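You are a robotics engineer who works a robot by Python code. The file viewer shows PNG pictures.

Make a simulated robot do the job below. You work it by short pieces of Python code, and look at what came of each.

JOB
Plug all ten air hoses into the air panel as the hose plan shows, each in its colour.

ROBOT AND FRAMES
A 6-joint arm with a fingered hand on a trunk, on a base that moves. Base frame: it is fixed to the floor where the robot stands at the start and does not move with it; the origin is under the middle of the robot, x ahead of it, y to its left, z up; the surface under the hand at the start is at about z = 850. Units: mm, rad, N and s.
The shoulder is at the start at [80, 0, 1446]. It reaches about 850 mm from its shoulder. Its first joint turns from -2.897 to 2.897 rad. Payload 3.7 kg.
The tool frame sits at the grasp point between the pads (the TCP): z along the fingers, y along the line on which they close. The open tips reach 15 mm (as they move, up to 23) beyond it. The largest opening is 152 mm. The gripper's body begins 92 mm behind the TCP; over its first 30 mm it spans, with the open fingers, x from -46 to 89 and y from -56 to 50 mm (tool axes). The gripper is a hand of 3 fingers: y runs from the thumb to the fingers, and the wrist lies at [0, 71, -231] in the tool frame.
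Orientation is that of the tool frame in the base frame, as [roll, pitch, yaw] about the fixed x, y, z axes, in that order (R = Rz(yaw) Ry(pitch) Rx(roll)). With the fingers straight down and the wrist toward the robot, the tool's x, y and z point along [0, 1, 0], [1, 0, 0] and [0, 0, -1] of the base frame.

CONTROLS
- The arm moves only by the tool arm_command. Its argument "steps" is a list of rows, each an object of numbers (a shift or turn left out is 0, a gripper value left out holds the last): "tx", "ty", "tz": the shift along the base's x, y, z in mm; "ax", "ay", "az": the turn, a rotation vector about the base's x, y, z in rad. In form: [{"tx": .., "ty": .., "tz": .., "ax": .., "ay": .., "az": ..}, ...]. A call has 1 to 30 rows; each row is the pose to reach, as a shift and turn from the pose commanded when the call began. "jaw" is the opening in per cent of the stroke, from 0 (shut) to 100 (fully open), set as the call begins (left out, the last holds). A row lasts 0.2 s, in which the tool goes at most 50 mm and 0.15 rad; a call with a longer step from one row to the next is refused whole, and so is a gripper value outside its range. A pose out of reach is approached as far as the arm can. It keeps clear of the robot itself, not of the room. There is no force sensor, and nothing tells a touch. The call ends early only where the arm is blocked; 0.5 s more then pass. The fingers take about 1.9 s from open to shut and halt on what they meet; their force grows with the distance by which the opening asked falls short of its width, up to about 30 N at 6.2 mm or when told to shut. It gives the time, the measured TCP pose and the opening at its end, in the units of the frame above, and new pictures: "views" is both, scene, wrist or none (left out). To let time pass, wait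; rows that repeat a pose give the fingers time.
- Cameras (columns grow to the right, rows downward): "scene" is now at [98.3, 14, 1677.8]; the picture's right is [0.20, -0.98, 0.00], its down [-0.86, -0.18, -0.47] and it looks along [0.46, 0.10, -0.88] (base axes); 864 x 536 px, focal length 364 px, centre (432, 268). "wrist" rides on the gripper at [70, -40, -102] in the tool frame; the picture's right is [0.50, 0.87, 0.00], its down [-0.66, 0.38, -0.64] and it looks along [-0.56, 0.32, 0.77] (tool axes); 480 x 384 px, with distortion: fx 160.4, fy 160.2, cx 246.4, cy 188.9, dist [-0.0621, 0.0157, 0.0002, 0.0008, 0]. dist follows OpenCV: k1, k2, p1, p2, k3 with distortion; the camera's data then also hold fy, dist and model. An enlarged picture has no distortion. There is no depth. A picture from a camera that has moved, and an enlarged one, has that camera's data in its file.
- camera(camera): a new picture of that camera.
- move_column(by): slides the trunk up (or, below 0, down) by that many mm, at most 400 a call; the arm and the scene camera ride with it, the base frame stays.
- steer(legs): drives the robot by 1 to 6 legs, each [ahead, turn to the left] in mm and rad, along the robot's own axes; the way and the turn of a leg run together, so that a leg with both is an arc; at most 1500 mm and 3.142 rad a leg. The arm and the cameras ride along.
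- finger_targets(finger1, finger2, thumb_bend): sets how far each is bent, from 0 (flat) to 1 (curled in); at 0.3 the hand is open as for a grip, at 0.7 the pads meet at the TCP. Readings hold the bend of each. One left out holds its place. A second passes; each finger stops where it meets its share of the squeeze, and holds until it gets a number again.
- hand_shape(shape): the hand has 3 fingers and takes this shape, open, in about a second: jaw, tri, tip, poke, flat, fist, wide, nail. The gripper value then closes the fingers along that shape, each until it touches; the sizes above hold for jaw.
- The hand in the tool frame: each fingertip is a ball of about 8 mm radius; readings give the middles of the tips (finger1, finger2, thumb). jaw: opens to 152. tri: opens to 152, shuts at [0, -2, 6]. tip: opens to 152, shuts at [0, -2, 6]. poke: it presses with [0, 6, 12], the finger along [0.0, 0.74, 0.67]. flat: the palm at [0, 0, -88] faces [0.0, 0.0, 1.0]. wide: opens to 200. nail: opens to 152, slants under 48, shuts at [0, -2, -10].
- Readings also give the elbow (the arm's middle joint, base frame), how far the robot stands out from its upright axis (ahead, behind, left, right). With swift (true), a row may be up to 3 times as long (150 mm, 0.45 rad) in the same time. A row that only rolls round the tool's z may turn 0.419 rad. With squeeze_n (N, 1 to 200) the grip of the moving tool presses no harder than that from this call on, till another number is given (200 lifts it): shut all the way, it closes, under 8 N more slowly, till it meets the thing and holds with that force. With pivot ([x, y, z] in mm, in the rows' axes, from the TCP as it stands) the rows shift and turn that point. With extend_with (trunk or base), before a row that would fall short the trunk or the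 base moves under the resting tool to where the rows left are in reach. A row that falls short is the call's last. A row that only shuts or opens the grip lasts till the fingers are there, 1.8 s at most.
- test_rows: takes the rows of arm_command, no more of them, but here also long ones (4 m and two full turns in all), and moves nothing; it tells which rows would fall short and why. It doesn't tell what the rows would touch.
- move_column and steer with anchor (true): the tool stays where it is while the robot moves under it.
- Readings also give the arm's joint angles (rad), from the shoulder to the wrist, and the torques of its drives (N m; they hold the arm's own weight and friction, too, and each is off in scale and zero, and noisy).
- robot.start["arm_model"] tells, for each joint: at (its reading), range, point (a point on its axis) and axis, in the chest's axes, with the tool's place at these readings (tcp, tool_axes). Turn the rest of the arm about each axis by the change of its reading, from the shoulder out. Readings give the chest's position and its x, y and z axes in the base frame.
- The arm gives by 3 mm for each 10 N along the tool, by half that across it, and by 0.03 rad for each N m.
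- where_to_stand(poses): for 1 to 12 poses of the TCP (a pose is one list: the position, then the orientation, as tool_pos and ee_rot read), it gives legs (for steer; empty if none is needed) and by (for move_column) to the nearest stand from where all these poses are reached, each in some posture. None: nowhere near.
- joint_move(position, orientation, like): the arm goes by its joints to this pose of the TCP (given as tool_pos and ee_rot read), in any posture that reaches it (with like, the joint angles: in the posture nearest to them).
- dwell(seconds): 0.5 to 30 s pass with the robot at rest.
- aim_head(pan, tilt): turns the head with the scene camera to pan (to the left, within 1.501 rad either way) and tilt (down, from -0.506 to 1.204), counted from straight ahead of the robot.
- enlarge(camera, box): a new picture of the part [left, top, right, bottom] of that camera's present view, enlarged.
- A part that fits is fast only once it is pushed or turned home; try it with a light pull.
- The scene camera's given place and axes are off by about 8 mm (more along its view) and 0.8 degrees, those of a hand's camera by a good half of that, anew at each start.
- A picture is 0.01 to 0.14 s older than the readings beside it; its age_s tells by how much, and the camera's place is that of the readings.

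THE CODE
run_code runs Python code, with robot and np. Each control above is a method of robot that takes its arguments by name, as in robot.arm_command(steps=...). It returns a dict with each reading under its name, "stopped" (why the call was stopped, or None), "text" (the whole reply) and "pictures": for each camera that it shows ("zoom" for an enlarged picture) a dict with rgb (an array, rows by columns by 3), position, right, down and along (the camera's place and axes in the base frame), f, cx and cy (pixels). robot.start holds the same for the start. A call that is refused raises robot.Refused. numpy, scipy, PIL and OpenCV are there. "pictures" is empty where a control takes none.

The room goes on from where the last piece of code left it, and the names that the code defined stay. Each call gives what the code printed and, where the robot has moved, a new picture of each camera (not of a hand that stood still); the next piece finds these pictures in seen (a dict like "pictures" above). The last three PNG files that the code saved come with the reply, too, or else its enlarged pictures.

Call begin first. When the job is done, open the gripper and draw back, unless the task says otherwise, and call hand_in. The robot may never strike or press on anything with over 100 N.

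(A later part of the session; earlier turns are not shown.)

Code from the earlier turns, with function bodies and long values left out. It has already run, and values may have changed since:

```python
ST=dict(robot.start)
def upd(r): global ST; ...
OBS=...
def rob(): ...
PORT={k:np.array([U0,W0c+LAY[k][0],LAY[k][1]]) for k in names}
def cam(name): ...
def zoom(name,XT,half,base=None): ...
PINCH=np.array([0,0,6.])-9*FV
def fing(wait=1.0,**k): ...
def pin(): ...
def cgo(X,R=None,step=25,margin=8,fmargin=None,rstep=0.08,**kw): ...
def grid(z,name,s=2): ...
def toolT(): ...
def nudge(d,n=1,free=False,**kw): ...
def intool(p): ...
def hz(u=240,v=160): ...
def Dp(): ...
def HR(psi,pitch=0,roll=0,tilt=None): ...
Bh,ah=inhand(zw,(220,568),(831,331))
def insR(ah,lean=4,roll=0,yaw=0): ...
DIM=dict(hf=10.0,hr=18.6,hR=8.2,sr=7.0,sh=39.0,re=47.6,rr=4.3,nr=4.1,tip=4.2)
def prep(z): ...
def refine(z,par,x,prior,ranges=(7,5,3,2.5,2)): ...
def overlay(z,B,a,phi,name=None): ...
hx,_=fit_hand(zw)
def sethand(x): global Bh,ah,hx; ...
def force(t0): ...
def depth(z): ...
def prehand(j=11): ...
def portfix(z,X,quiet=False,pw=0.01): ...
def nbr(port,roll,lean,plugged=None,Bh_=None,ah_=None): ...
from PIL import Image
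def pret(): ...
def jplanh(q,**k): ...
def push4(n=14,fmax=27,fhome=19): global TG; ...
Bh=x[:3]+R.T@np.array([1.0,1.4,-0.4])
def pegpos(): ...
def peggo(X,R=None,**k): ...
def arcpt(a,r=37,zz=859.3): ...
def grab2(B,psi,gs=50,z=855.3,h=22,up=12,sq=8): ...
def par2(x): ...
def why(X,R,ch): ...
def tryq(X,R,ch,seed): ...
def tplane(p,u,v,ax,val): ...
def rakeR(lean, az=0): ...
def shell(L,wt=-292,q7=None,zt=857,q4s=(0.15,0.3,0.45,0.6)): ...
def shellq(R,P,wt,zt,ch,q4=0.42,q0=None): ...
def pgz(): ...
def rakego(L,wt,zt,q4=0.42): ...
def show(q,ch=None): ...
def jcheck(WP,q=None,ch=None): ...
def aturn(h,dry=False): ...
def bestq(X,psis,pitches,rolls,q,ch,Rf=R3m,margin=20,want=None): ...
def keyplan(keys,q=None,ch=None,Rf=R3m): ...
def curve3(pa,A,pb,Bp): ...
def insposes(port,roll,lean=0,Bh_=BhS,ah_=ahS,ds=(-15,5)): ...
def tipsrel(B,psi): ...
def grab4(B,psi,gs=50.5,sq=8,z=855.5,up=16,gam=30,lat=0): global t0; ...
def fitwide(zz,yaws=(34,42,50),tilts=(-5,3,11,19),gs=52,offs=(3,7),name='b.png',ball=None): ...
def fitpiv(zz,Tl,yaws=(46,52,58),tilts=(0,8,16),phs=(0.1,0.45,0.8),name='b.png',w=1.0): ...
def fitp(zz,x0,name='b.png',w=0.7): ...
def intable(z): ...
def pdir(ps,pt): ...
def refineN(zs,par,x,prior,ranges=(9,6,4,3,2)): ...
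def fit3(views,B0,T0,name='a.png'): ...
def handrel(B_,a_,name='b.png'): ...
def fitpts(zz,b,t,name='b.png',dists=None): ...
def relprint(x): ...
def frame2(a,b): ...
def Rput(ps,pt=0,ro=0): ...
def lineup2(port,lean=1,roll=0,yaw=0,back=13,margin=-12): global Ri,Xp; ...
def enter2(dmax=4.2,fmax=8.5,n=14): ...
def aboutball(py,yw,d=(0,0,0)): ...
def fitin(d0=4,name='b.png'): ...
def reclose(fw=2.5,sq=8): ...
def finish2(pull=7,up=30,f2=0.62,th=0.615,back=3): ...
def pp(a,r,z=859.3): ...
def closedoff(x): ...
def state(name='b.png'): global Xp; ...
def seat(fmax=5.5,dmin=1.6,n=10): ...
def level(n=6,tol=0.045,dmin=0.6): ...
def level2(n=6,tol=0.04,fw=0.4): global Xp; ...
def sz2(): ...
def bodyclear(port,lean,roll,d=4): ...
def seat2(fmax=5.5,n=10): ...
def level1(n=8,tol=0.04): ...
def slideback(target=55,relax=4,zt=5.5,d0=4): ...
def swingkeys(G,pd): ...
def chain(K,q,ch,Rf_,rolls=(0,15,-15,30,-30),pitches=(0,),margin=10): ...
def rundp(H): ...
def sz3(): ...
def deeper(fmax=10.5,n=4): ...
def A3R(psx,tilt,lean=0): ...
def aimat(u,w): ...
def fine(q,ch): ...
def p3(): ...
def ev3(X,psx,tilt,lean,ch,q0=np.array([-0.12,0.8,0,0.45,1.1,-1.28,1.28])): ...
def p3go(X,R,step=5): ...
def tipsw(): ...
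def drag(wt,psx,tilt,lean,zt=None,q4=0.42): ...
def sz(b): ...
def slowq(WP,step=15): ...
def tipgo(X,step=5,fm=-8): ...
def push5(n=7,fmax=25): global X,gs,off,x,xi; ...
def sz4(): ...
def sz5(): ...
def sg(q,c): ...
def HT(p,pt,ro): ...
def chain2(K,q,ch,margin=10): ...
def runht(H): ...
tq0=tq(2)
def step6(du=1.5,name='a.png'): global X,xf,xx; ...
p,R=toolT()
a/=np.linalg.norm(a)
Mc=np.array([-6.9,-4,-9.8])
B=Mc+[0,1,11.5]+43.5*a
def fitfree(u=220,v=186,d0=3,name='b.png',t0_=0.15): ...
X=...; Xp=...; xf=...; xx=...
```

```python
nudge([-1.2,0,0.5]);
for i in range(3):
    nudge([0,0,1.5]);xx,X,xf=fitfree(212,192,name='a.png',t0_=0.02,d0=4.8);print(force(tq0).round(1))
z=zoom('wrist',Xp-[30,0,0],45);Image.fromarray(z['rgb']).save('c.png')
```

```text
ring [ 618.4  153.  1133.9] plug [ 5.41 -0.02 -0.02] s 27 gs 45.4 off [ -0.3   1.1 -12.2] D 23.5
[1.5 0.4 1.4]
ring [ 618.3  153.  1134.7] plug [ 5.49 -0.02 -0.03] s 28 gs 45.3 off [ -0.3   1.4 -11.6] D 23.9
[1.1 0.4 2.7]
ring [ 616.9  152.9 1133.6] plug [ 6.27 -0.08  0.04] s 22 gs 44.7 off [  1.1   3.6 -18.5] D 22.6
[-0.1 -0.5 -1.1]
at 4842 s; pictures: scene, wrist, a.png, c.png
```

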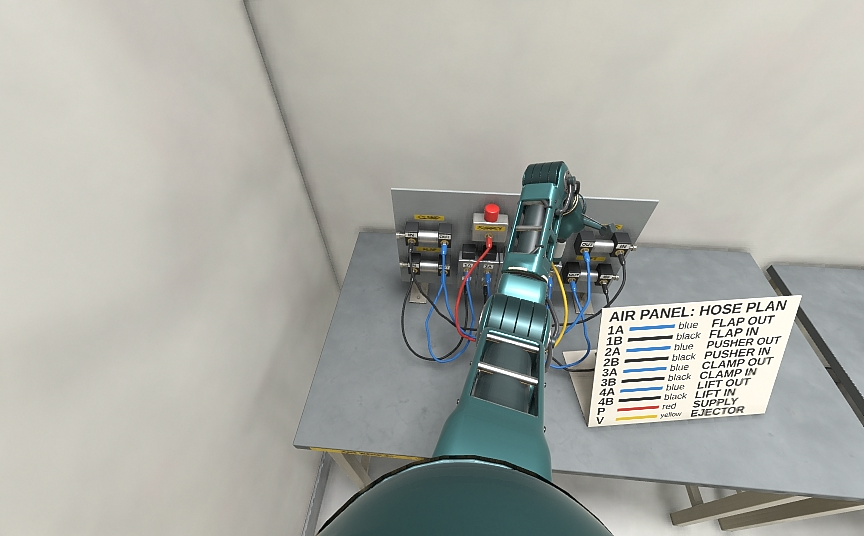

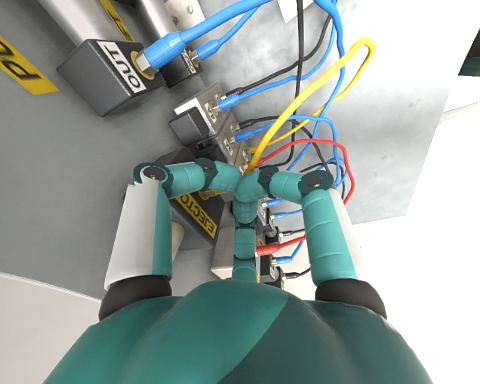

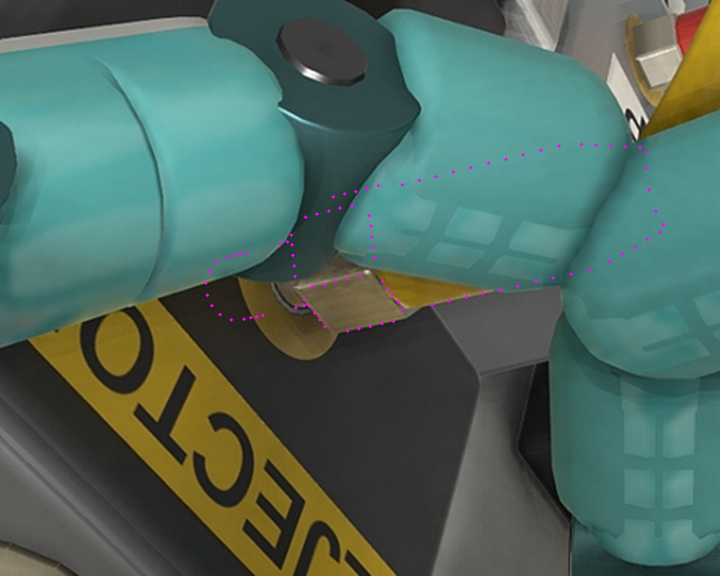

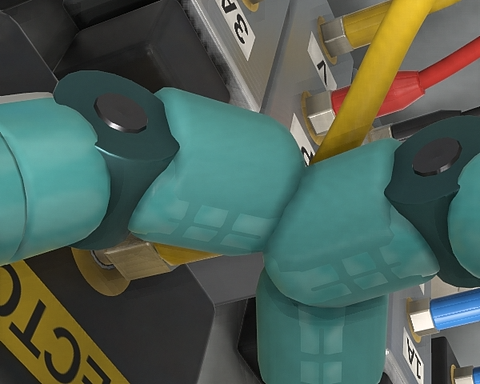

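```python
nudge([-4,0,14],4);prehand(14)
xx,X,xf=fitfree(222,184,name='a.png',t0_=0.03,d0=5)
def tips(tag=''):
    t=np.array(ST['fingertips']);R=toolT()[1];M=(t[1]+t[2])/2
    print(tag,ST['bend'],'D',Dp(),'M',M.round(1),'f1',t[0],'sep world',(R@(t[1]-t[2])).round(1),'t',ST['time'])
tips('j14')
for j in (11,9,7):
    prehand(j);tips('j%d'%j)
for f2,th in ((0.62,0.615),(0.68,0.64),(0.72,0.66),(0.75,0.70)):
    fing(finger2=f2,thumb_bend=th,wait=0.5);tips('f %.2f %.2f'%(f2,th))
```

```text
32.6 4846.7 27.7 [1.0, 0.71, 0.56] [[-18.1, -10.5, -46.7], [-16.1, 9.4, -10.9], [-0.4, -19.1, -9.8]]
ring [ 616.1  151.6 1134.6] plug [ 6.72 -0.07  0.04] s 8 gs 44.6 off [  1.6   2.5 -32.7] D 32.6
j14 [1.0, 0.71, 0.56] D 32.6 M [ -8.2  -4.9 -10.4] f1 [-18.1 -10.5 -46.7] sep world [-4.4 32.2  0.7] t 4846.7
28.0 4850.3 27.0 [1.0, 0.71, 0.58] [[-17.8, -11.1, -46.9], [-13.5, 7.6, -9.4], [-0.1, -17.0, -9.8]]
j11 [1.0, 0.71, 0.58] D 28.0 M [-6.8 -4.7 -9.6] f1 [-17.8 -11.1 -46.9] sep world [-3.8 27.7 -0.7] t 4850.3
25.2 4853.9 26.8 [1.0, 0.72, 0.58] [[-18.4, -10.4, -47.1], [-13.3, 7.2, -9.7], [-0.4, -14.5, -10.1]]
j9 [1.0, 0.72, 0.58] D 25.2 M [-6.8 -3.6 -9.9] f1 [-18.4 -10.4 -47.1] sep world [-2.5 25.1 -0.6] t 4853.9
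23.8 4857.1 27.1 [1.0, 0.73, 0.6] [[-19.1, -10.3, -45.7], [-11.7, 6.6, -10.1], [0.4, -13.9, -9.7]]
j7 [1.0, 0.73, 0.6] D 23.8 M [-5.6 -3.6 -9.9] f1 [-19.1 -10.3 -45.7] sep world [-2.5 23.7  0.2] t 4857.1
f 0.62 0.61 [1.0, 0.62, 0.62] D 35.6 M [-10.1  -2.9   3.8] f1 [-19.1 -10.3 -45.7] sep world [-2.4 35.1 -5.3] t 4858.8
f 0.68 0.64 [1.0, 0.68, 0.65] D 24.3 M [-5.8 -3.8  3.4] f1 [-19.1 -10.3 -45.7] sep world [-3.7 23.6 -4.5] t 4860.1
f 0.72 0.66 [1.0, 0.71, 0.67] D 14.7 M [-1.8 -4.   2.2] f1 [-19.1 -10.3 -45.7] sep world [-2.8 14.  -3.3] t 4861.5
f 0.75 0.70 [1.0, 0.71, 0.7] D 12.9 M [-3.  -1.   3.3] f1 [-19.1 -10.3 -45.7] sep world [-1.9 12.7 -1. ] t 4862.9
at 4863 s; pictures: scene, wrist, a.png
```

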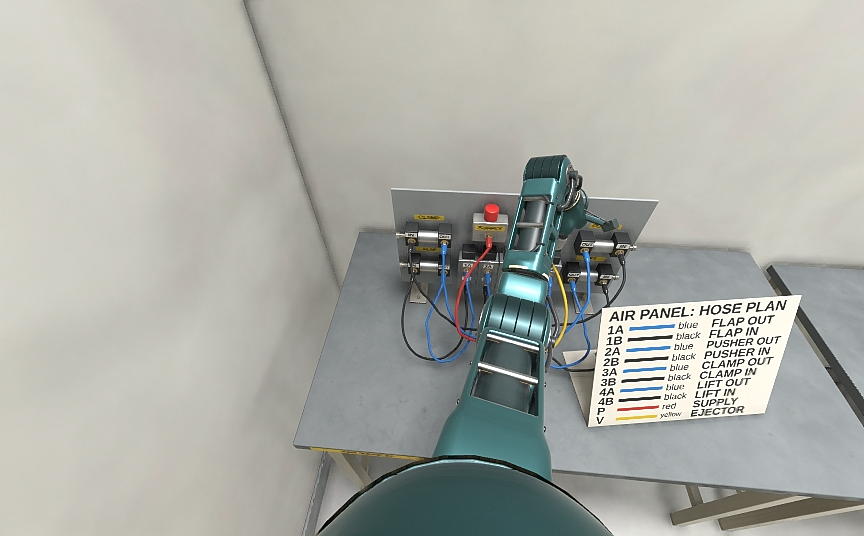

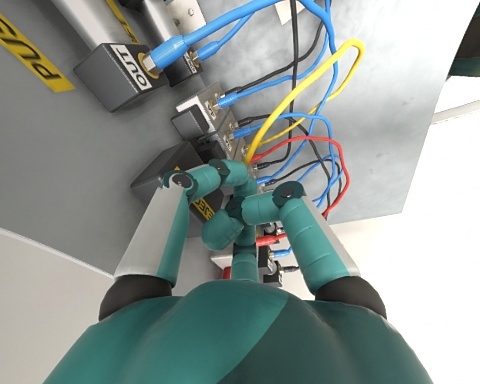

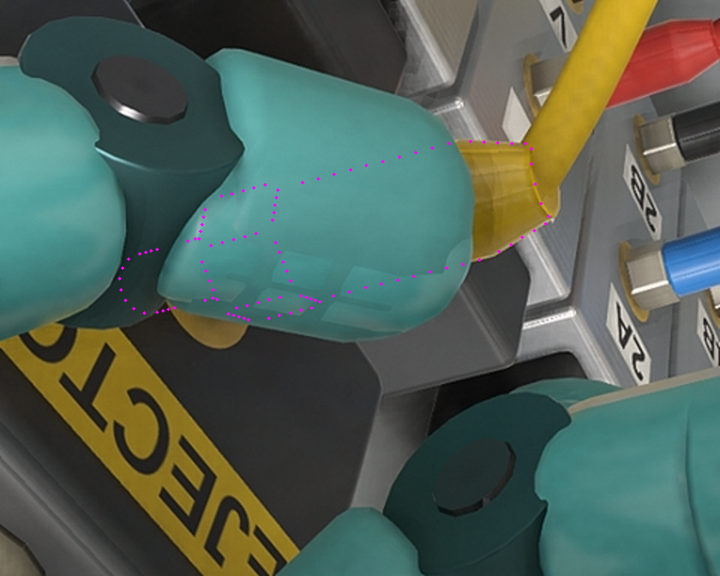

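```python
prehand(9);tips()
Xp=np.array([617.7,153.2,1134.2])
t=np.array(ST['fingertips']);p,R=toolT();M=p+R@np.array([-6.8,-3.6,-9.9]);print(M)
goal=np.array([617.7+5.3-55,153.2-0.5,1132.4+15]);nudge(goal-M,5);upd(robot.dwell(seconds=0.5))
xx,X,xf=fitfree(214,188,name='a.png',t0_=0.03,d0=5)
z=zoom('wrist',Xp-[35,0,0],40);Image.fromarray(z['rgb']).save('c.png')
```

```text
25.9 4866.7 27.5 [1.0, 0.72, 0.59] [[-19.4, -10.8, -47.2], [-13.5, 8.1, -9.0], [0.0, -14.0, -10.1]]
 [1.0, 0.72, 0.59] D 25.9 M [-6.8 -3.  -9.6] f1 [-19.4 -10.8 -47.2] sep world [-2.2 25.8 -1.3] t 4866.7
[ 574.9    152.517 1164.631]
ring [ 616.3  152.2 1134.2] plug [ 5.38 -0.01 -0.01] s 32 gs 54.2 off [ -0.1  -0.2 -12.3] D 25.9
at 4869 s; pictures: scene, wrist, a.png, c.png
```

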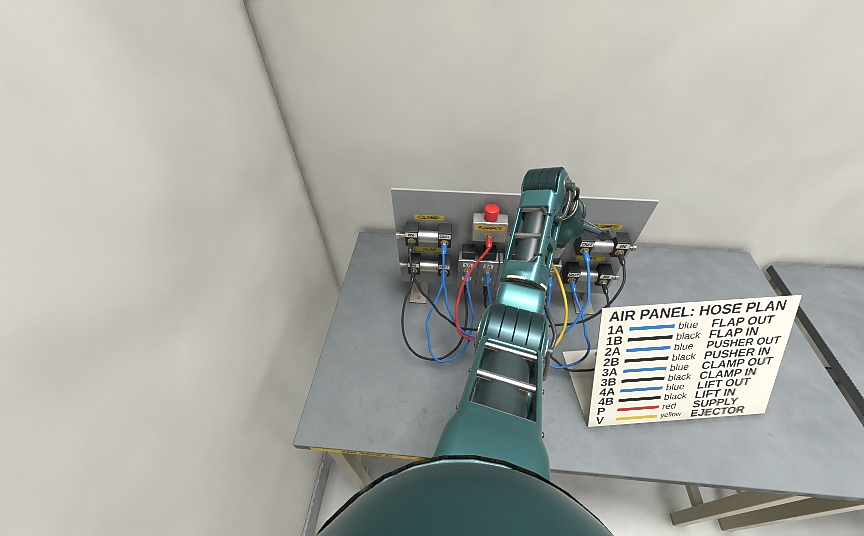

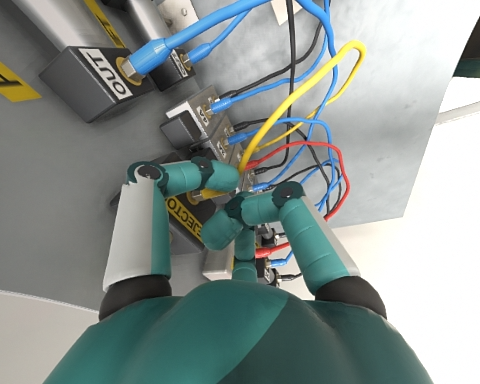

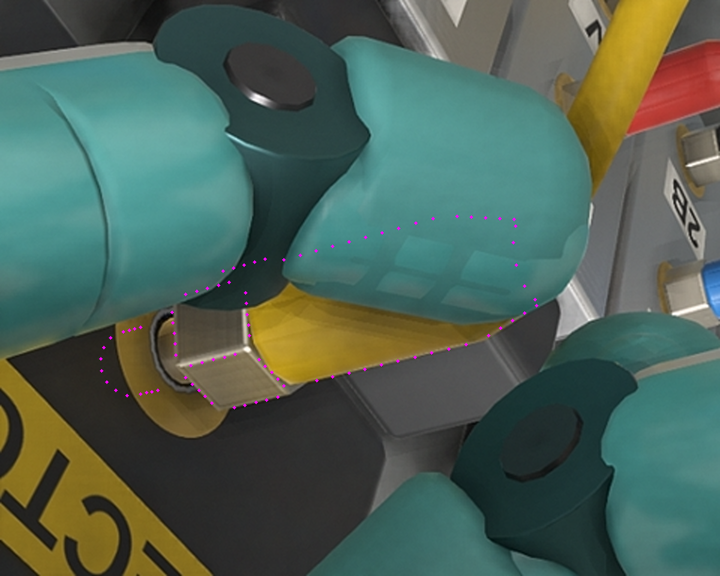

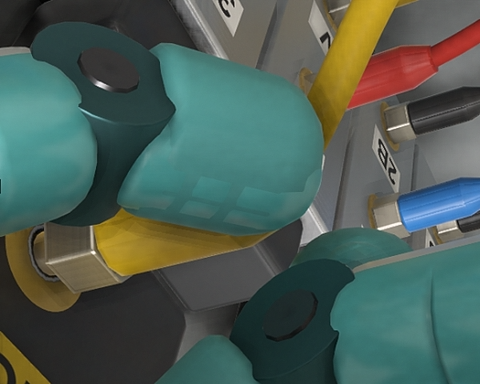

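```python
Xp=X.copy()
for i in range(4):
    nudge([0,-0.2,-2.4]);xx,X,xf=fitfree(212,192,name='a.png',t0_=0.02,d0=5.2);print(force(tq0).round(1))
    if xf[2]>0.07 or xf[0]<4: break
z=zoom('wrist',Xp-[35,0,0],40);Image.fromarray(z['rgb']).save('c.png')
```

```text
ring [ 617.5  152.1 1134.3] plug [ 5.4  -0.01 -0.01] s 38 gs 55.4 off [-0.1 -0.2 -9.5] D 25.9
[-0.  -0.5 -0.9]
ring [ 617.5  152.  1133.9] plug [ 4.73  0.02 -0.05] s 42 gs 54.9 off [-0.2 -1.9 -5.7] D 25.9
[ 0.1 -0.  -0.5]
ring [ 618.2  152.8 1133.1] plug [ 5.25 -0.01 -0.02] s 47 gs 55.9 off [-0.1  0.7 -5.8] D 25.9
[-0.4  0.  -0.5]
ring [ 618.1  153.  1132.9] plug [ 5.28 -0.01 -0.02] s 51 gs 55.8 off [-0.   1.  -3.6] D 25.9
[ 1.3 -0.8 -2.3]
at 4871 s; pictures: scene, wrist, a.png, c.png
```

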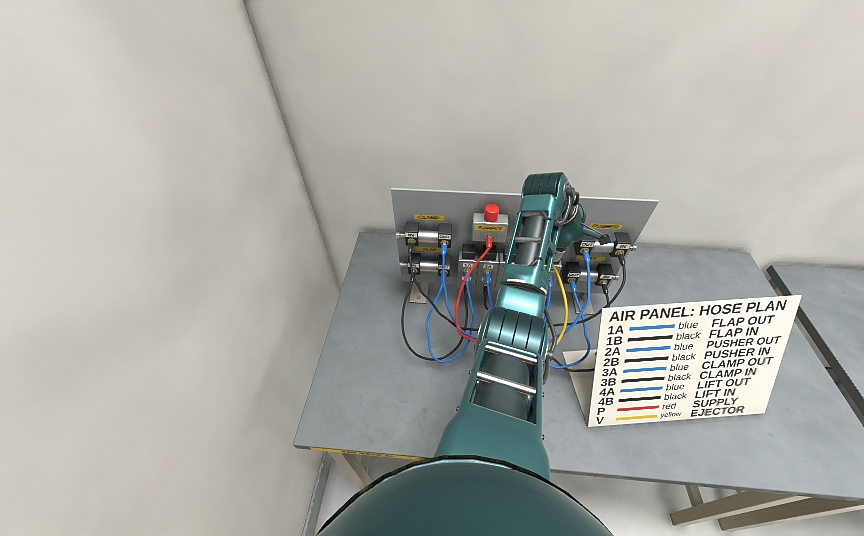

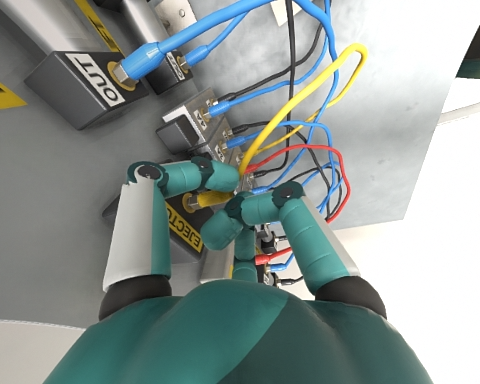

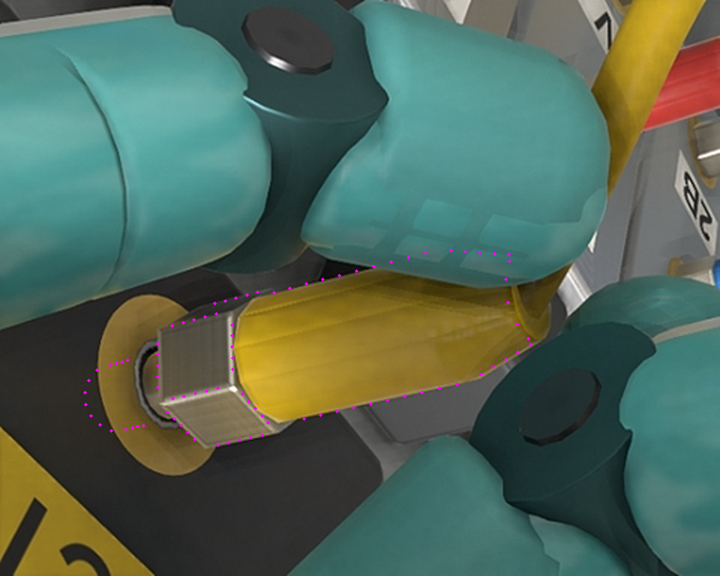

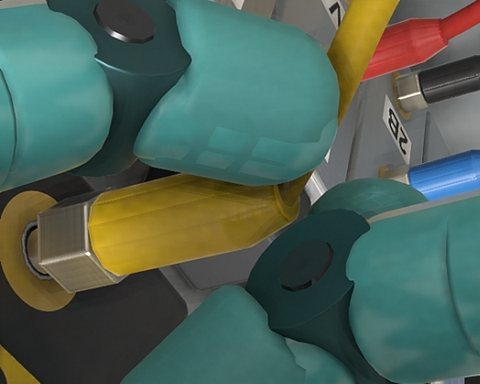

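```python
nudge([0,0.6,0.8]);reclose(fw=0.8,sq=10);tips()
xx,X,xf=fitfree(210,194,name='a.png',t0_=0.0,d0=5.2);print(force(tq0).round(1))
z=zoom('wrist',Xp-[35,0,0],40);Image.fromarray(z['rgb']).save('c.png')
```

```text
16.3 4872.5 0.2 [0.84, 0.73, 0.64] [[-7.8, -5.5, -17.9], [-9.1, 4.9, -6.8], [-0.5, -8.9, -5.3]]
15.8 4875.0 29.8 [1.0, 0.73, 0.64] [[-18.7, -11.0, -46.5], [-7.7, 5.7, -5.6], [-0.3, -8.3, -6.2]]
 [1.0, 0.73, 0.64] D 15.8 M [-4.  -1.3 -5.9] f1 [-18.7 -11.  -46.5] sep world [-2.3 15.7 -0.8] t 4875.0
ring [ 617.7  152.4 1133.2] plug [ 5.05 -0.03  0.06] s 36 gs 57.0 off [ 0.3  1.1 -4.4] D 15.8
[-0.5  0.2 -1.3]
at 4875 s; pictures: scene, wrist, a.png, c.png
```

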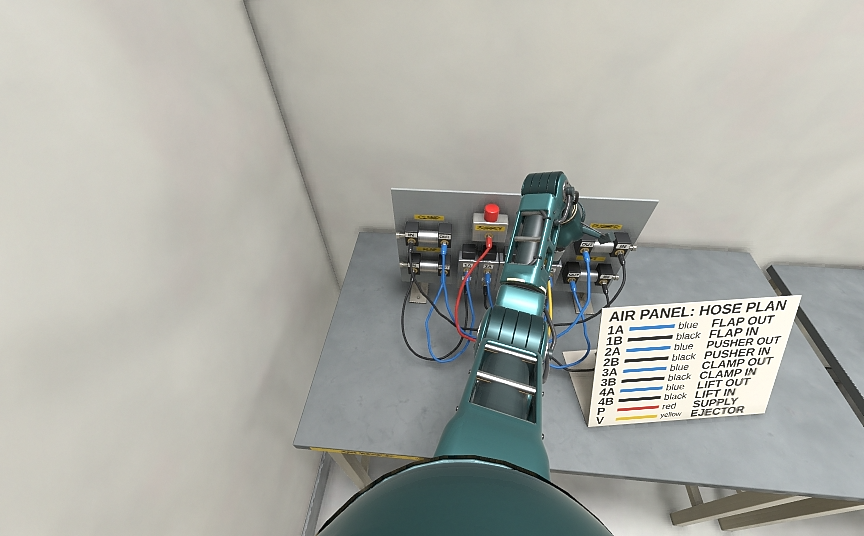

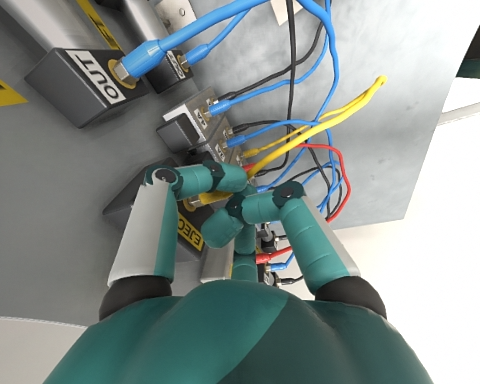

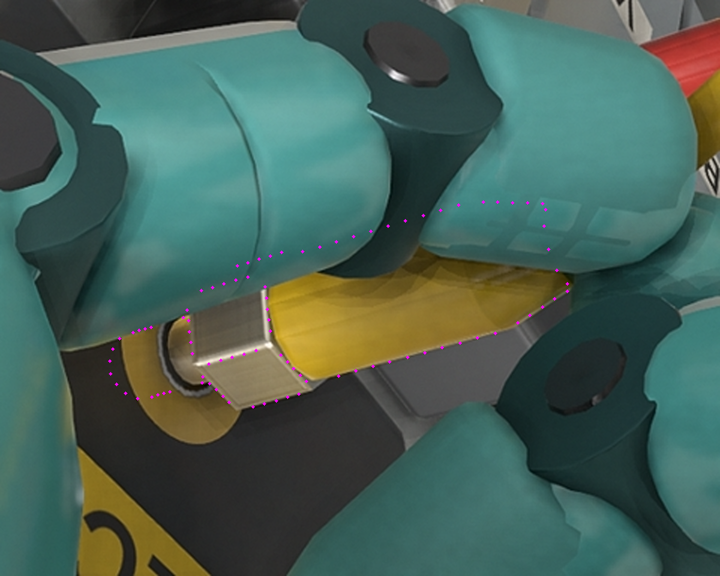

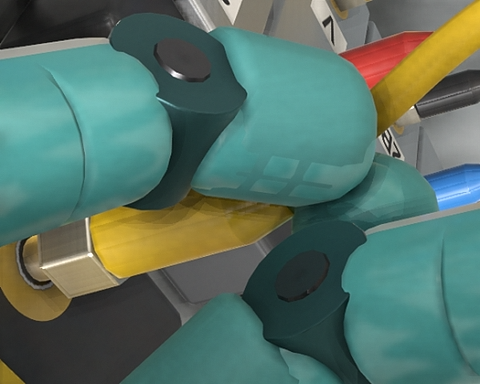

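```python
sethand(xx);Xp=X.copy()
x,X,xi=level2(n=4,tol=0.03,fw=0.5)
Xp=X.copy();ok=push4(n=12,fmax=25,fhome=17)
```

```text
in [ 5.07 -0.02  0.06  1.99] score 36 gs 57.2 lat 1.3 z 4.8 off(world) [ 0.3  1.1 -4.7] ring [ 0.1  0.2 -0. ] D 15.8
in [ 5.05 -0.02  0.06  0.95] score 35 gs 57.4 lat 1.6 z 5.5 off(world) [ 0.4  1.4 -5.5] ring [ 0.9 -0.3  0.8] D 15.8
[-1. -0. -0.]
in [ 5.03 -0.01  0.04  0.95] score 35 gs 57.1 lat 2.0 z 5.7 off(world) [ 0.2  1.7 -5.7] ring [ 1.1 -0.   1. ] D 15.8
[ 1. -0. -1.]
in [ 3.93  0.05 -0.05  1.02] score 34 gs 55.9 lat -0.9 z 1.8 off(world) [-0.  -1.  -1.8] ring [1.1 0.4 1.2] D 15.8
[ 2. -1.  0.]
in [5.05 0.   0.01 0.95] score 34 gs 55.8 lat 1.2 z 4.1 off(world) [ 0.   1.  -4.1] ring [0.6 0.6 0.6] D 15.8
[ 4.  0. -0.]
7:[6.5, 0.7, -1.0]/31 F5 D15.8
9:[7.1, 0.7, -0.8]/31 F8 D15.8
11:[6.4, -1.2, 1.3]/30 F9 D15.8
13:[7.3, -0.5, 0.1]/30 F13 D14.6
15:[7.8, -0.8, -0.2]/29 F14 D14.6
17:[10.4, 0.1, 0.8]/29 F13 D14.6
19:[12.0, -0.3, -0.2]/29 F14 D14.6
21:[12.1, -0.3, -0.1]/29 F17 D14.6
23:[12.2, -0.4, -0.1]/28 F18 D13.8
home [0.1 0. ]
at 4883 s; pictures: scene, wrist, b.png, a.png
```

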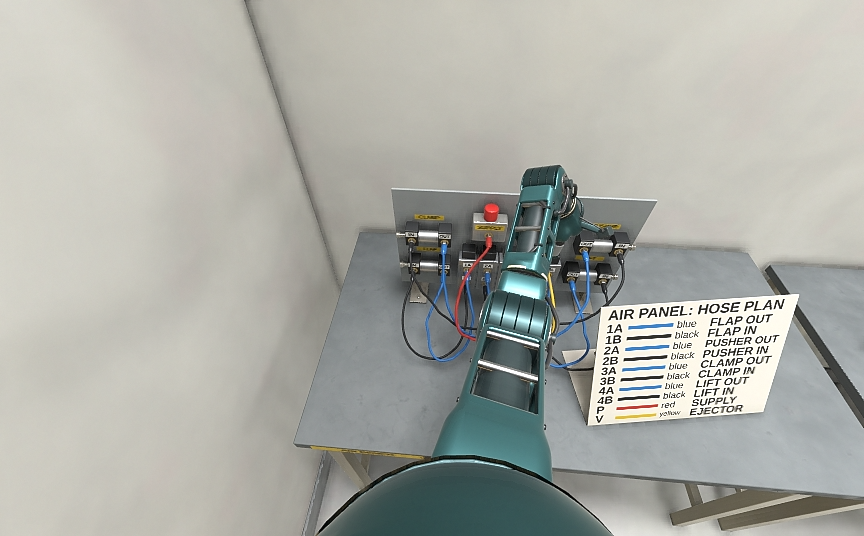

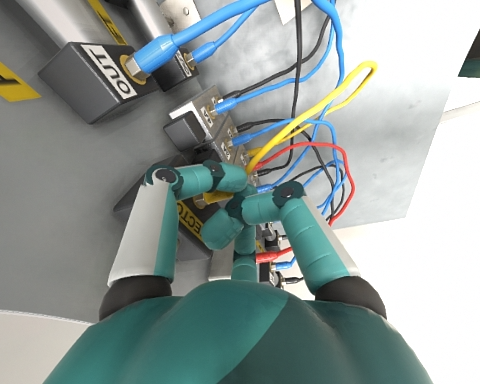

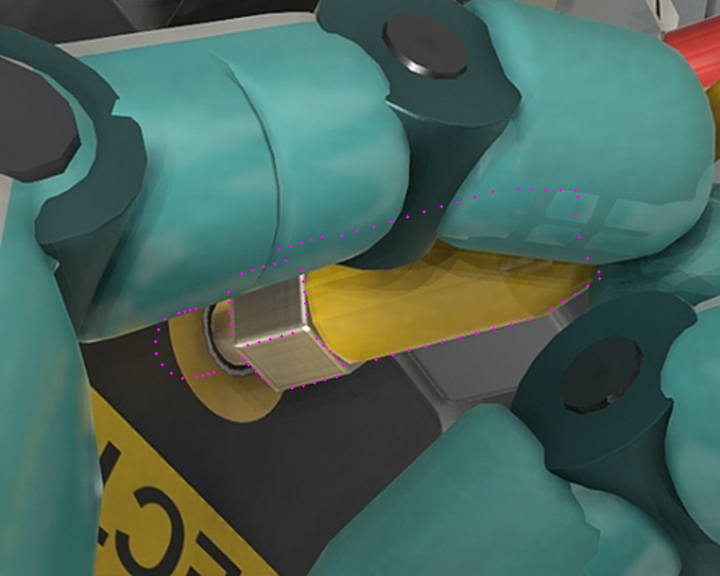

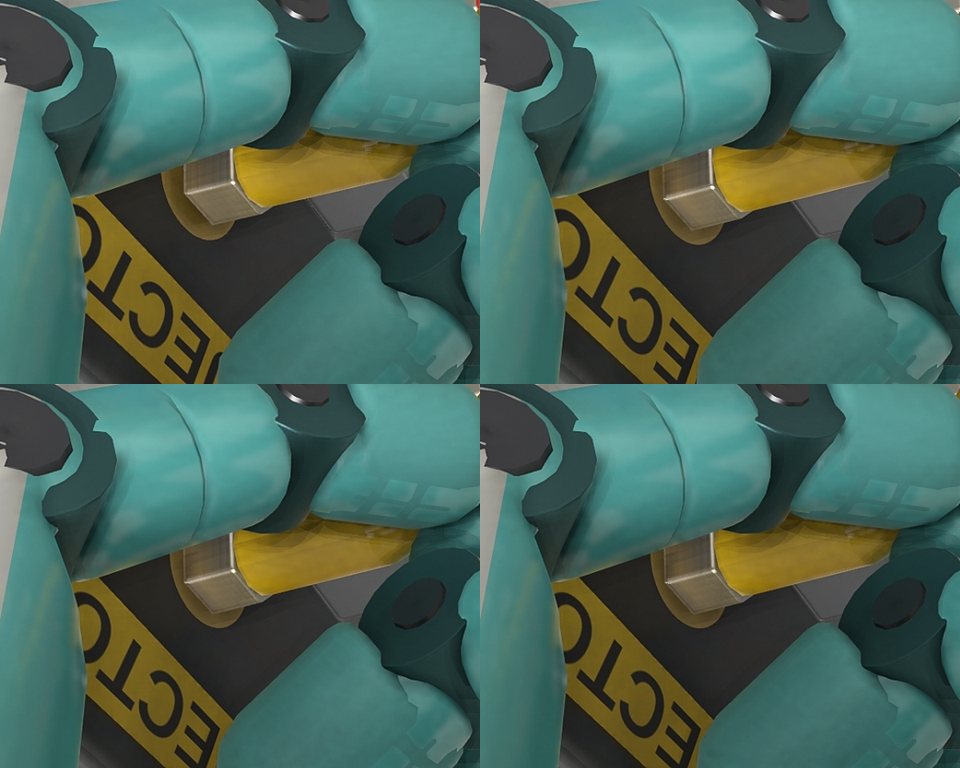

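```python
nudge([1.5,0,0]);z=hz(205,200);print(depth(z),force(tq0).round(0),Dp())
finish2(pull=9)
```

```text
(array([12.4, -0.3, -0.1]), 28) [20.  0.  2.] 13.8
neutral (array([11.3, -0.1,  0.1]), 30) [ 3. -0.  0.]
pull 10.0 (array([5.8, 1.3, 0.2]), 31) [-5. -1. -4.] 14.0
34.7 [-0.  0.  0.]
at 4892 s; pictures: scene, wrist, a.png
```

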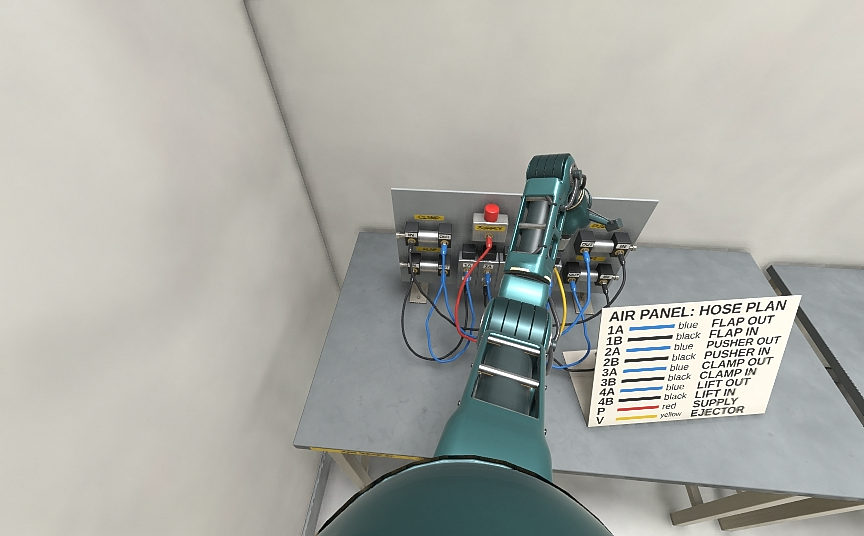

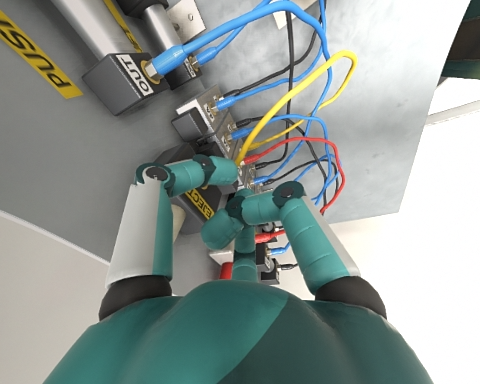

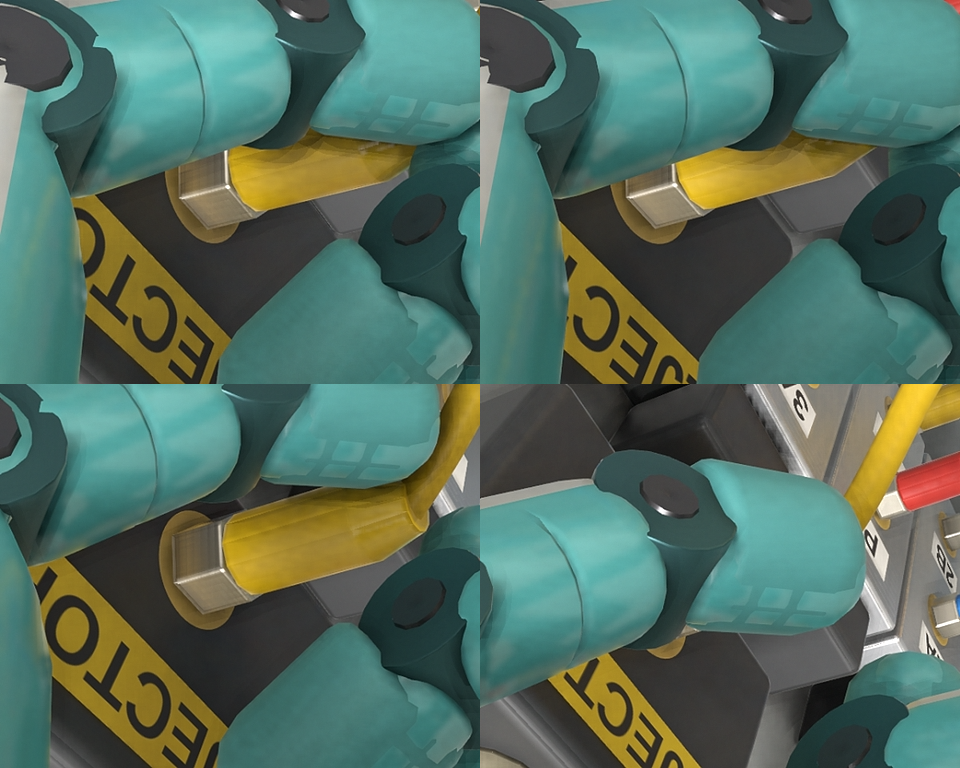

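```python
cgo(pin()[0]+[-35,0,45],HR(0,16,0),margin=-12,fmargin=-25)
cgo(pin()[0]+[-40,0,40],HR(0,26,0),margin=-12,fmargin=-25)
print(pin()[0])
z=zoom('wrist',Xp-[25,0,0],35);Image.fromarray(z['rgb']).save('c.png')
print(PORT)
```

```text
[ 493.113  152.243 1256.962]
{'CLAMP IN': array([ 618.936,  460.832, 1103.9  ]), 'CLAMP OUT': array([ 618.936,  380.832, 1103.9  ]), 'FLAP IN': array([618.936, 460.832, 993.8  ]), 'FLAP OUT': array([618.936, 380.832, 993.8  ]), 'SUPPLY': array([ 618.936,  277.832, 1134.9  ]), 'EJECTOR': array([ 618.936,  153.832, 1134.9  ]), 'PUSHER OUT': array([ 618.936,   50.832, 1103.9  ]), 'PUSHER IN': array([ 618.936,  -29.168, 1103.9  ]), 'LIFT OUT': array([618.936,  50.832, 993.8  ]), 'LIFT IN': array([618.936, -29.168, 993.8  ]), '1A': array([ 618.936,  319.832, 1006.7  ]), '2A': array([ 618.936,  267.832, 1006.7  ]), 'P': array([ 618.936,  215.832, 1006.7  ]), '3A': array([ 618.936,  163.832, 1006.7  ]), '4A': array([ 618.936,  111.832, 1006.7  ]), '1B': array([618.936, 319.832, 953.6  ]), '2B': array([618.936, 267.832, 953.6  ]), 'V': array([618.936, 215.832, 953.6  ]), '3B': array([618.936, 163.832, 953.6  ]), '4B': array([618.936, 111.832, 953.6  ])}
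at 4895 s; pictures: scene, wrist, c.png
```

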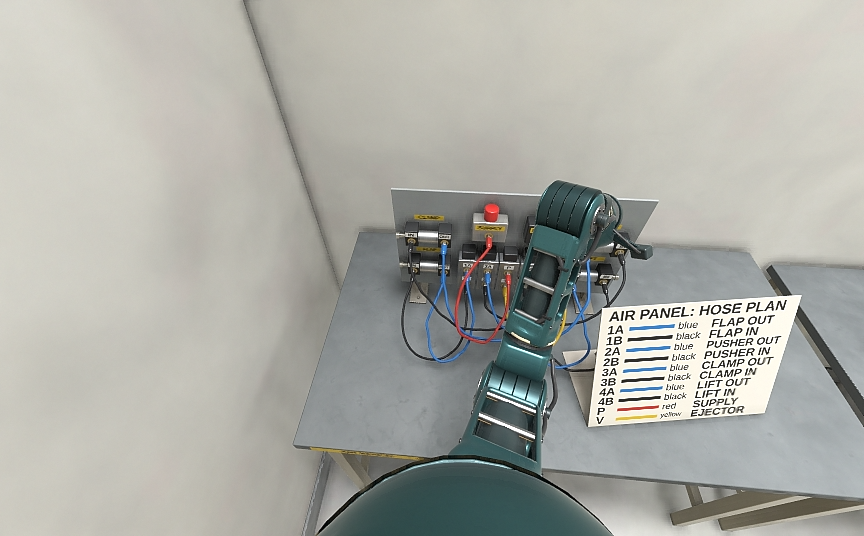

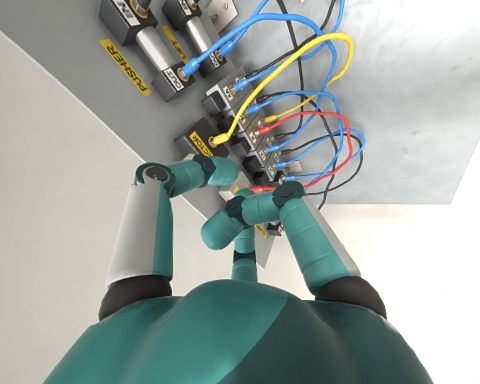

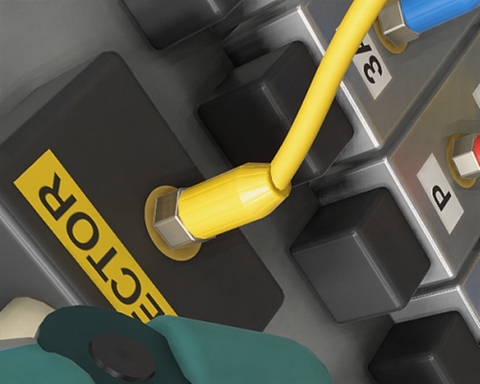

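```python
HB=[([385,-60,850],[619,490,1150])]
jplanh(np.array([0.1,0.5,0,2.3,-0.3,-1.75,-1.8]))
print(ST['joint angles'],pin()[0],rob())
```

```text
[0.103, 0.506, 0.0, 2.29, -0.295, -1.749, -1.801] [ 483.52   305.664 1306.247] [-111.964  334.951    0.007]
at 4897 s; pictures: scene, wrist
```

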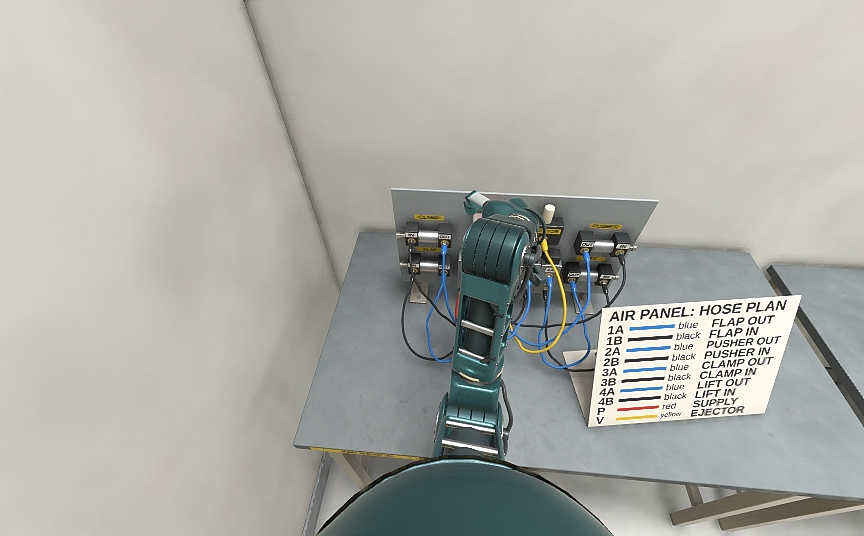

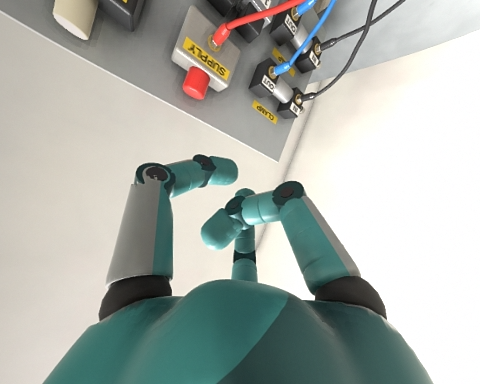

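```python
b=cam('scene')
z=zoom('scene',[600,420,1100],36,b);grid(z,'a.png',1.5)
z=zoom('scene',[600,420,993],36,b);grid(z,'b.png',1.5)
z=zoom('scene',[600,10,1050],60,b);grid(z,'c.png',1.5)
```

```text
at 4897 s; pictures: a.png, b.png, c.png
```

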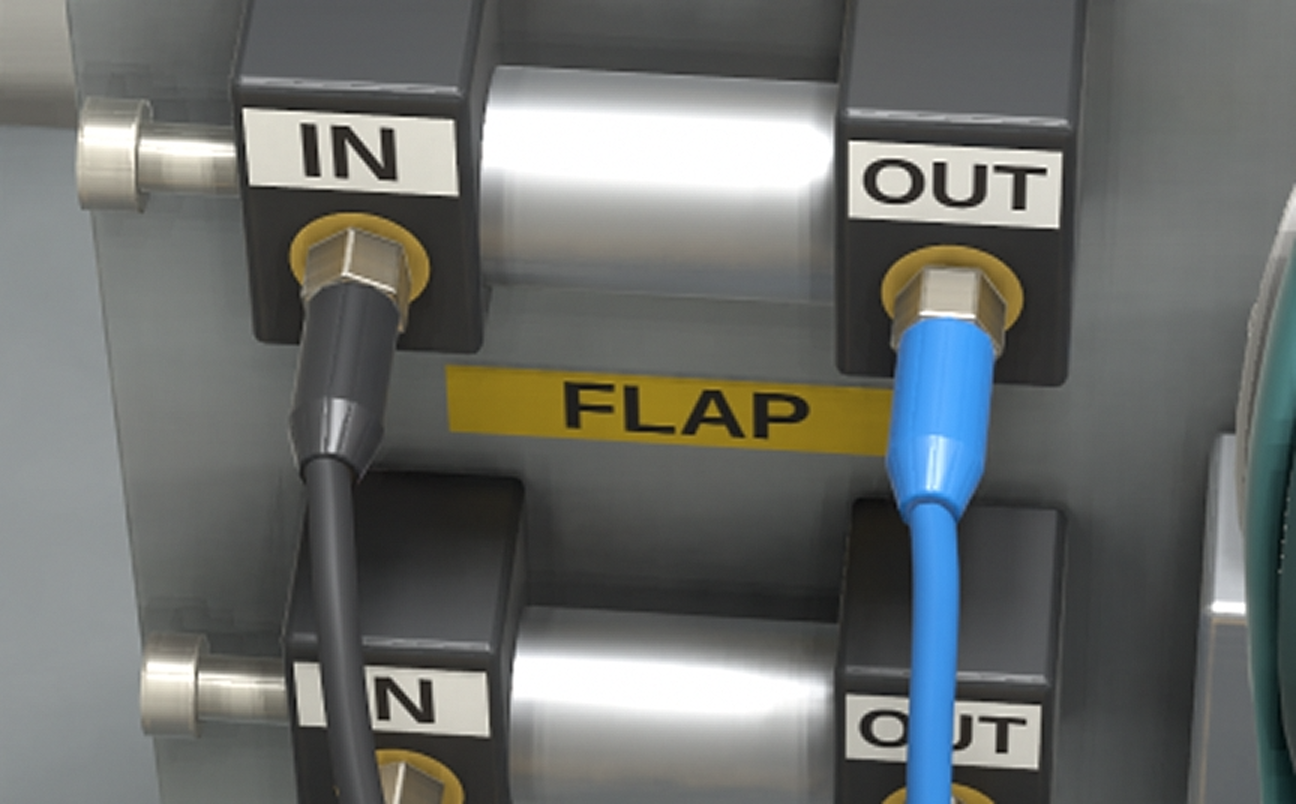

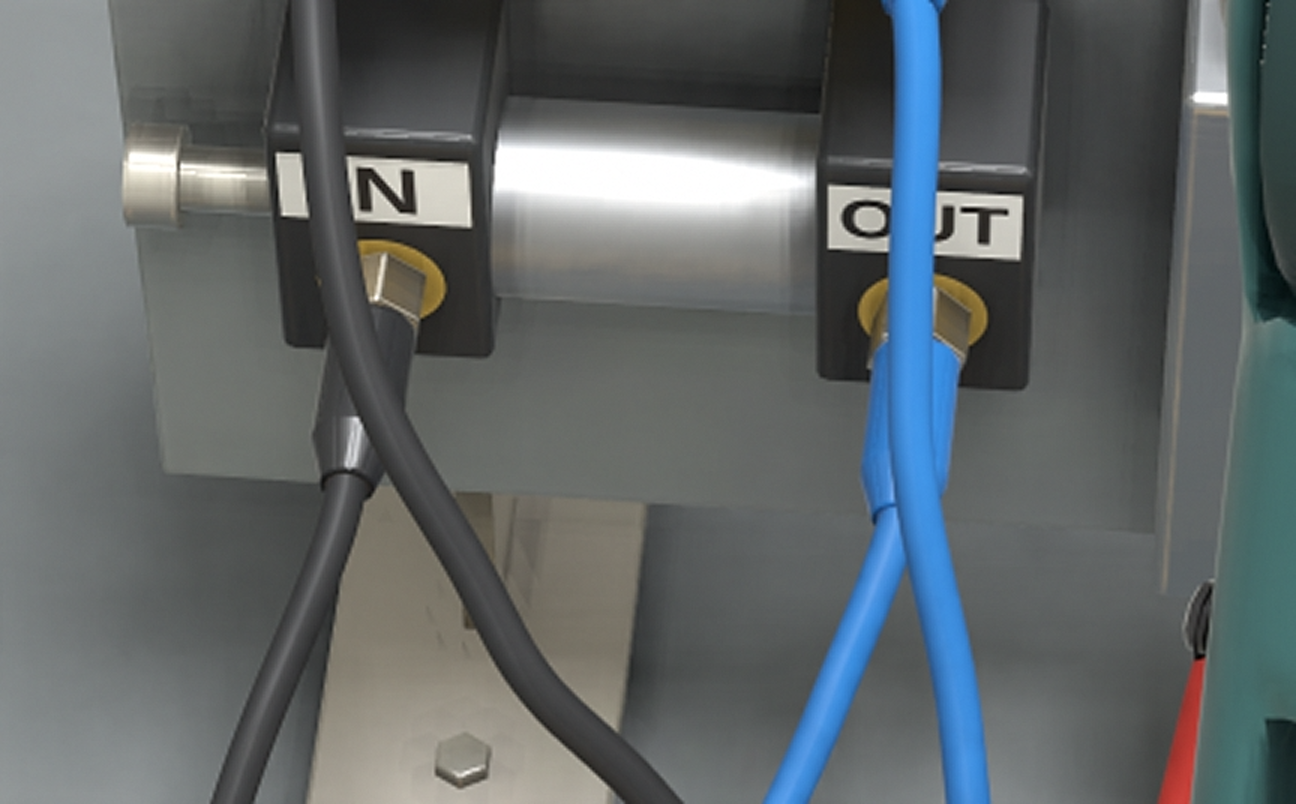

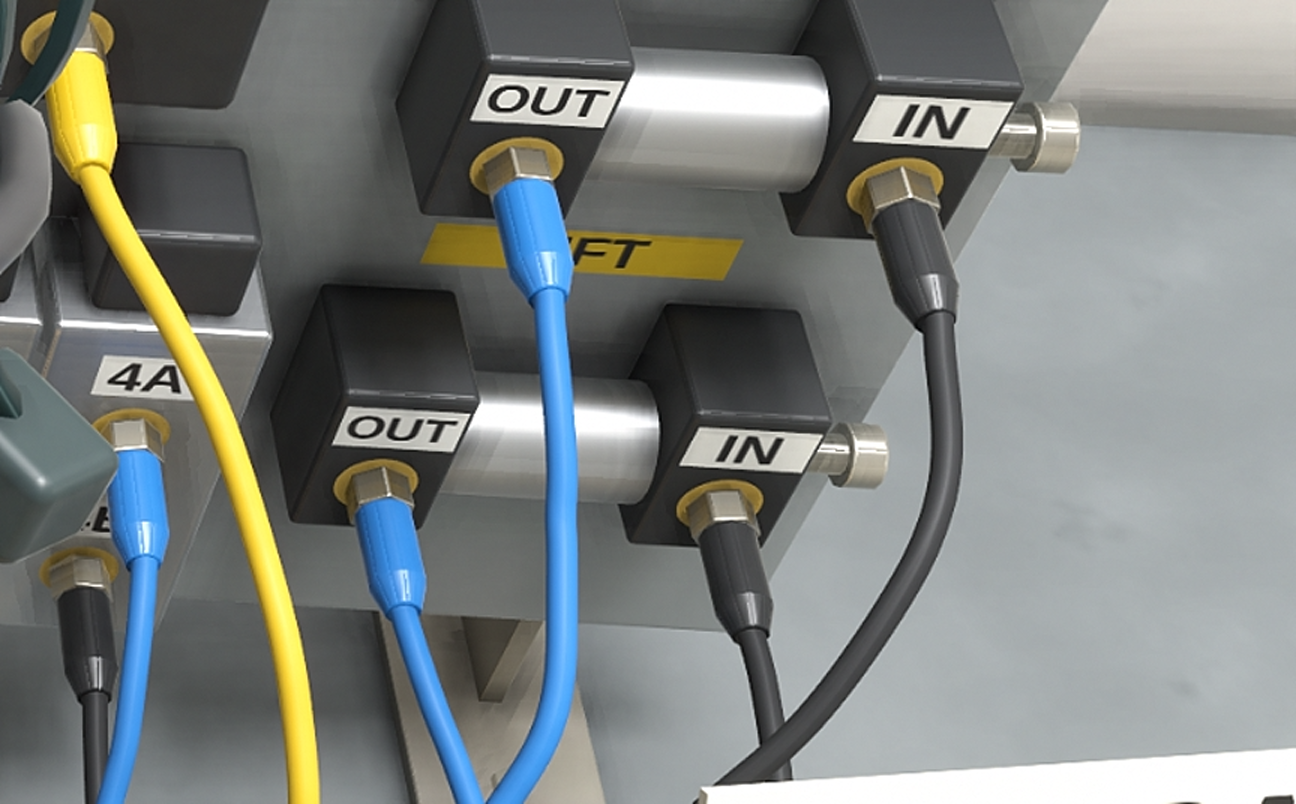

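```python
print(list(OBS.items()))
print(np.degrees(hx[3:5]),ah)
```

```text
[('table', ([214, -624, 800], [915, 682, 850])), ('plate', ([660, -82, 850], [680, 521, 1245])), ('parts', ([618.9, np.float64(-84.16834050513185), 915], [690, np.float64(515.8316594948682), 1135])), ('wallL', ([-3000, 815, 0], [3000, 2000, 3000])), ('wallB', ([916, -3000, 0], [2000, 3000, 3000])), ('table2', ([200, -2200, 800], [960, -660, 900])), ('under', ([214, -2200, 0], [915, 682, 800])), ('floor', ([-5000, -5000, -100], [5000, 5000, 0])), ('parts2', ([618.9, 100, 1100], [690, 332, 1240])), ('gus0', ([657, -30, 850], [780.0, -22, 880])), ('gus1', ([657, -30, 880], [769.8, -22, 910])), ('gus2', ([657, -30, 910], [759.6, -22, 950])), ('gus3', ([657, -30, 950], [746.0, -22, 1000])), ('gus4', ([657, -30, 1000], [729.0, -22, 1070])), ('gus5', ([657, -30, 1070], [705.2, -22, 1155])), ('foot', ([613, -51, 850], [790, -2, 855]))]
[36.412  4.429] [-0.802 -0.592  0.077]
at 4897 s; pictures: none, as the robot has not moved
```

```python
print(Bh,ah)
# model of a level plug in the hand: lean 5 as at EJECTOR
for lean in (1,5,9):
    for roll in (0,-8,8):
        try: print(lean,roll,nbr('CLAMP OUT',roll,lean,plugged=list(PORT)),bodyclear('CLAMP OUT',lean,roll,d=11))
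        except Exception as e: print(lean,roll,e)
print(bodyclear('EJECTOR',5,0,d=11))
```

```text
[-49.139 -33.318   2.515] [-0.802 -0.592  0.077]
1 0 (30.0, 'CLAMP IN', 12) ((13.4, 'parts2', 38), (8.0, 'parts2', 30), 0.55)
1 -8 (23.6, 'CLAMP IN', 11) ((23.9, 'parts2', 38), (9.9, 'parts2', 30), 0.56)
1 8 (35.0, 'CLAMP IN', 13) ((7.3, 'parts2', 38), (7.3, 'parts2', 38), 0.54)
5 0 (28.6, 'CLAMP IN', 12) ((19.8, 'parts2', 38), (10.2, 'parts', 30), 0.56)
5 -8 (22.3, 'CLAMP IN', 11) ((28.8, 'parts2', 38), (11.9, 'parts', 30), 0.57)
5 8 (33.5, 'CLAMP IN', 13) ((14.8, 'parts2', 38), (10.0, 'parts2', 30), 0.55)
9 0 (27.1, 'CLAMP IN', 11) ((26.3, 'parts2', 38), (12.3, 'parts', 30), 0.58)
9 -8 (21.1, 'CLAMP IN', 11) ((34.0, 'parts2', 38), (13.3, 'parts', 30), 0.6)
9 8 (32.1, 'CLAMP IN', 12) ((22.0, 'parts2', 38), (12.3, 'parts2', 30), 0.57)
((12.9, 'parts2', 37), (10.0, 'parts2', 30), 0.57)
at 4897 s; pictures: none, as the robot has not moved
```

```python
prehand(9)
Ri=insR(ah,5,-2,0);Mo=np.array([-6.8,-3.6,-9.9])
def Mgo(X,R,**k): return cgo(np.array(X,float)+R@(PINCH-Mo),R,**k)
cgo([490,375,1250],HR(0,26,0),margin=8)
cgo([530,380,1190],HR(0,14,0),margin=5)
Mgo([572,380.3,1140],Ri,step=12,margin=5,fmargin=-5)
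Xp=PORT['CLAMP OUT']+[-1.2,-0.6,-0.7]
z=zoom('wrist',Xp-[35,0,0],50);Image.fromarray(z['rgb']).save('c.png')
```

```text
26.8 4900.3 27.1 [1.0, 0.72, 0.58] [[-19.6, -10.8, -47.0], [-12.7, 8.2, -10.5], [0.5, -15.1, -9.7]]
at 4905 s; pictures: scene, wrist, c.png
```

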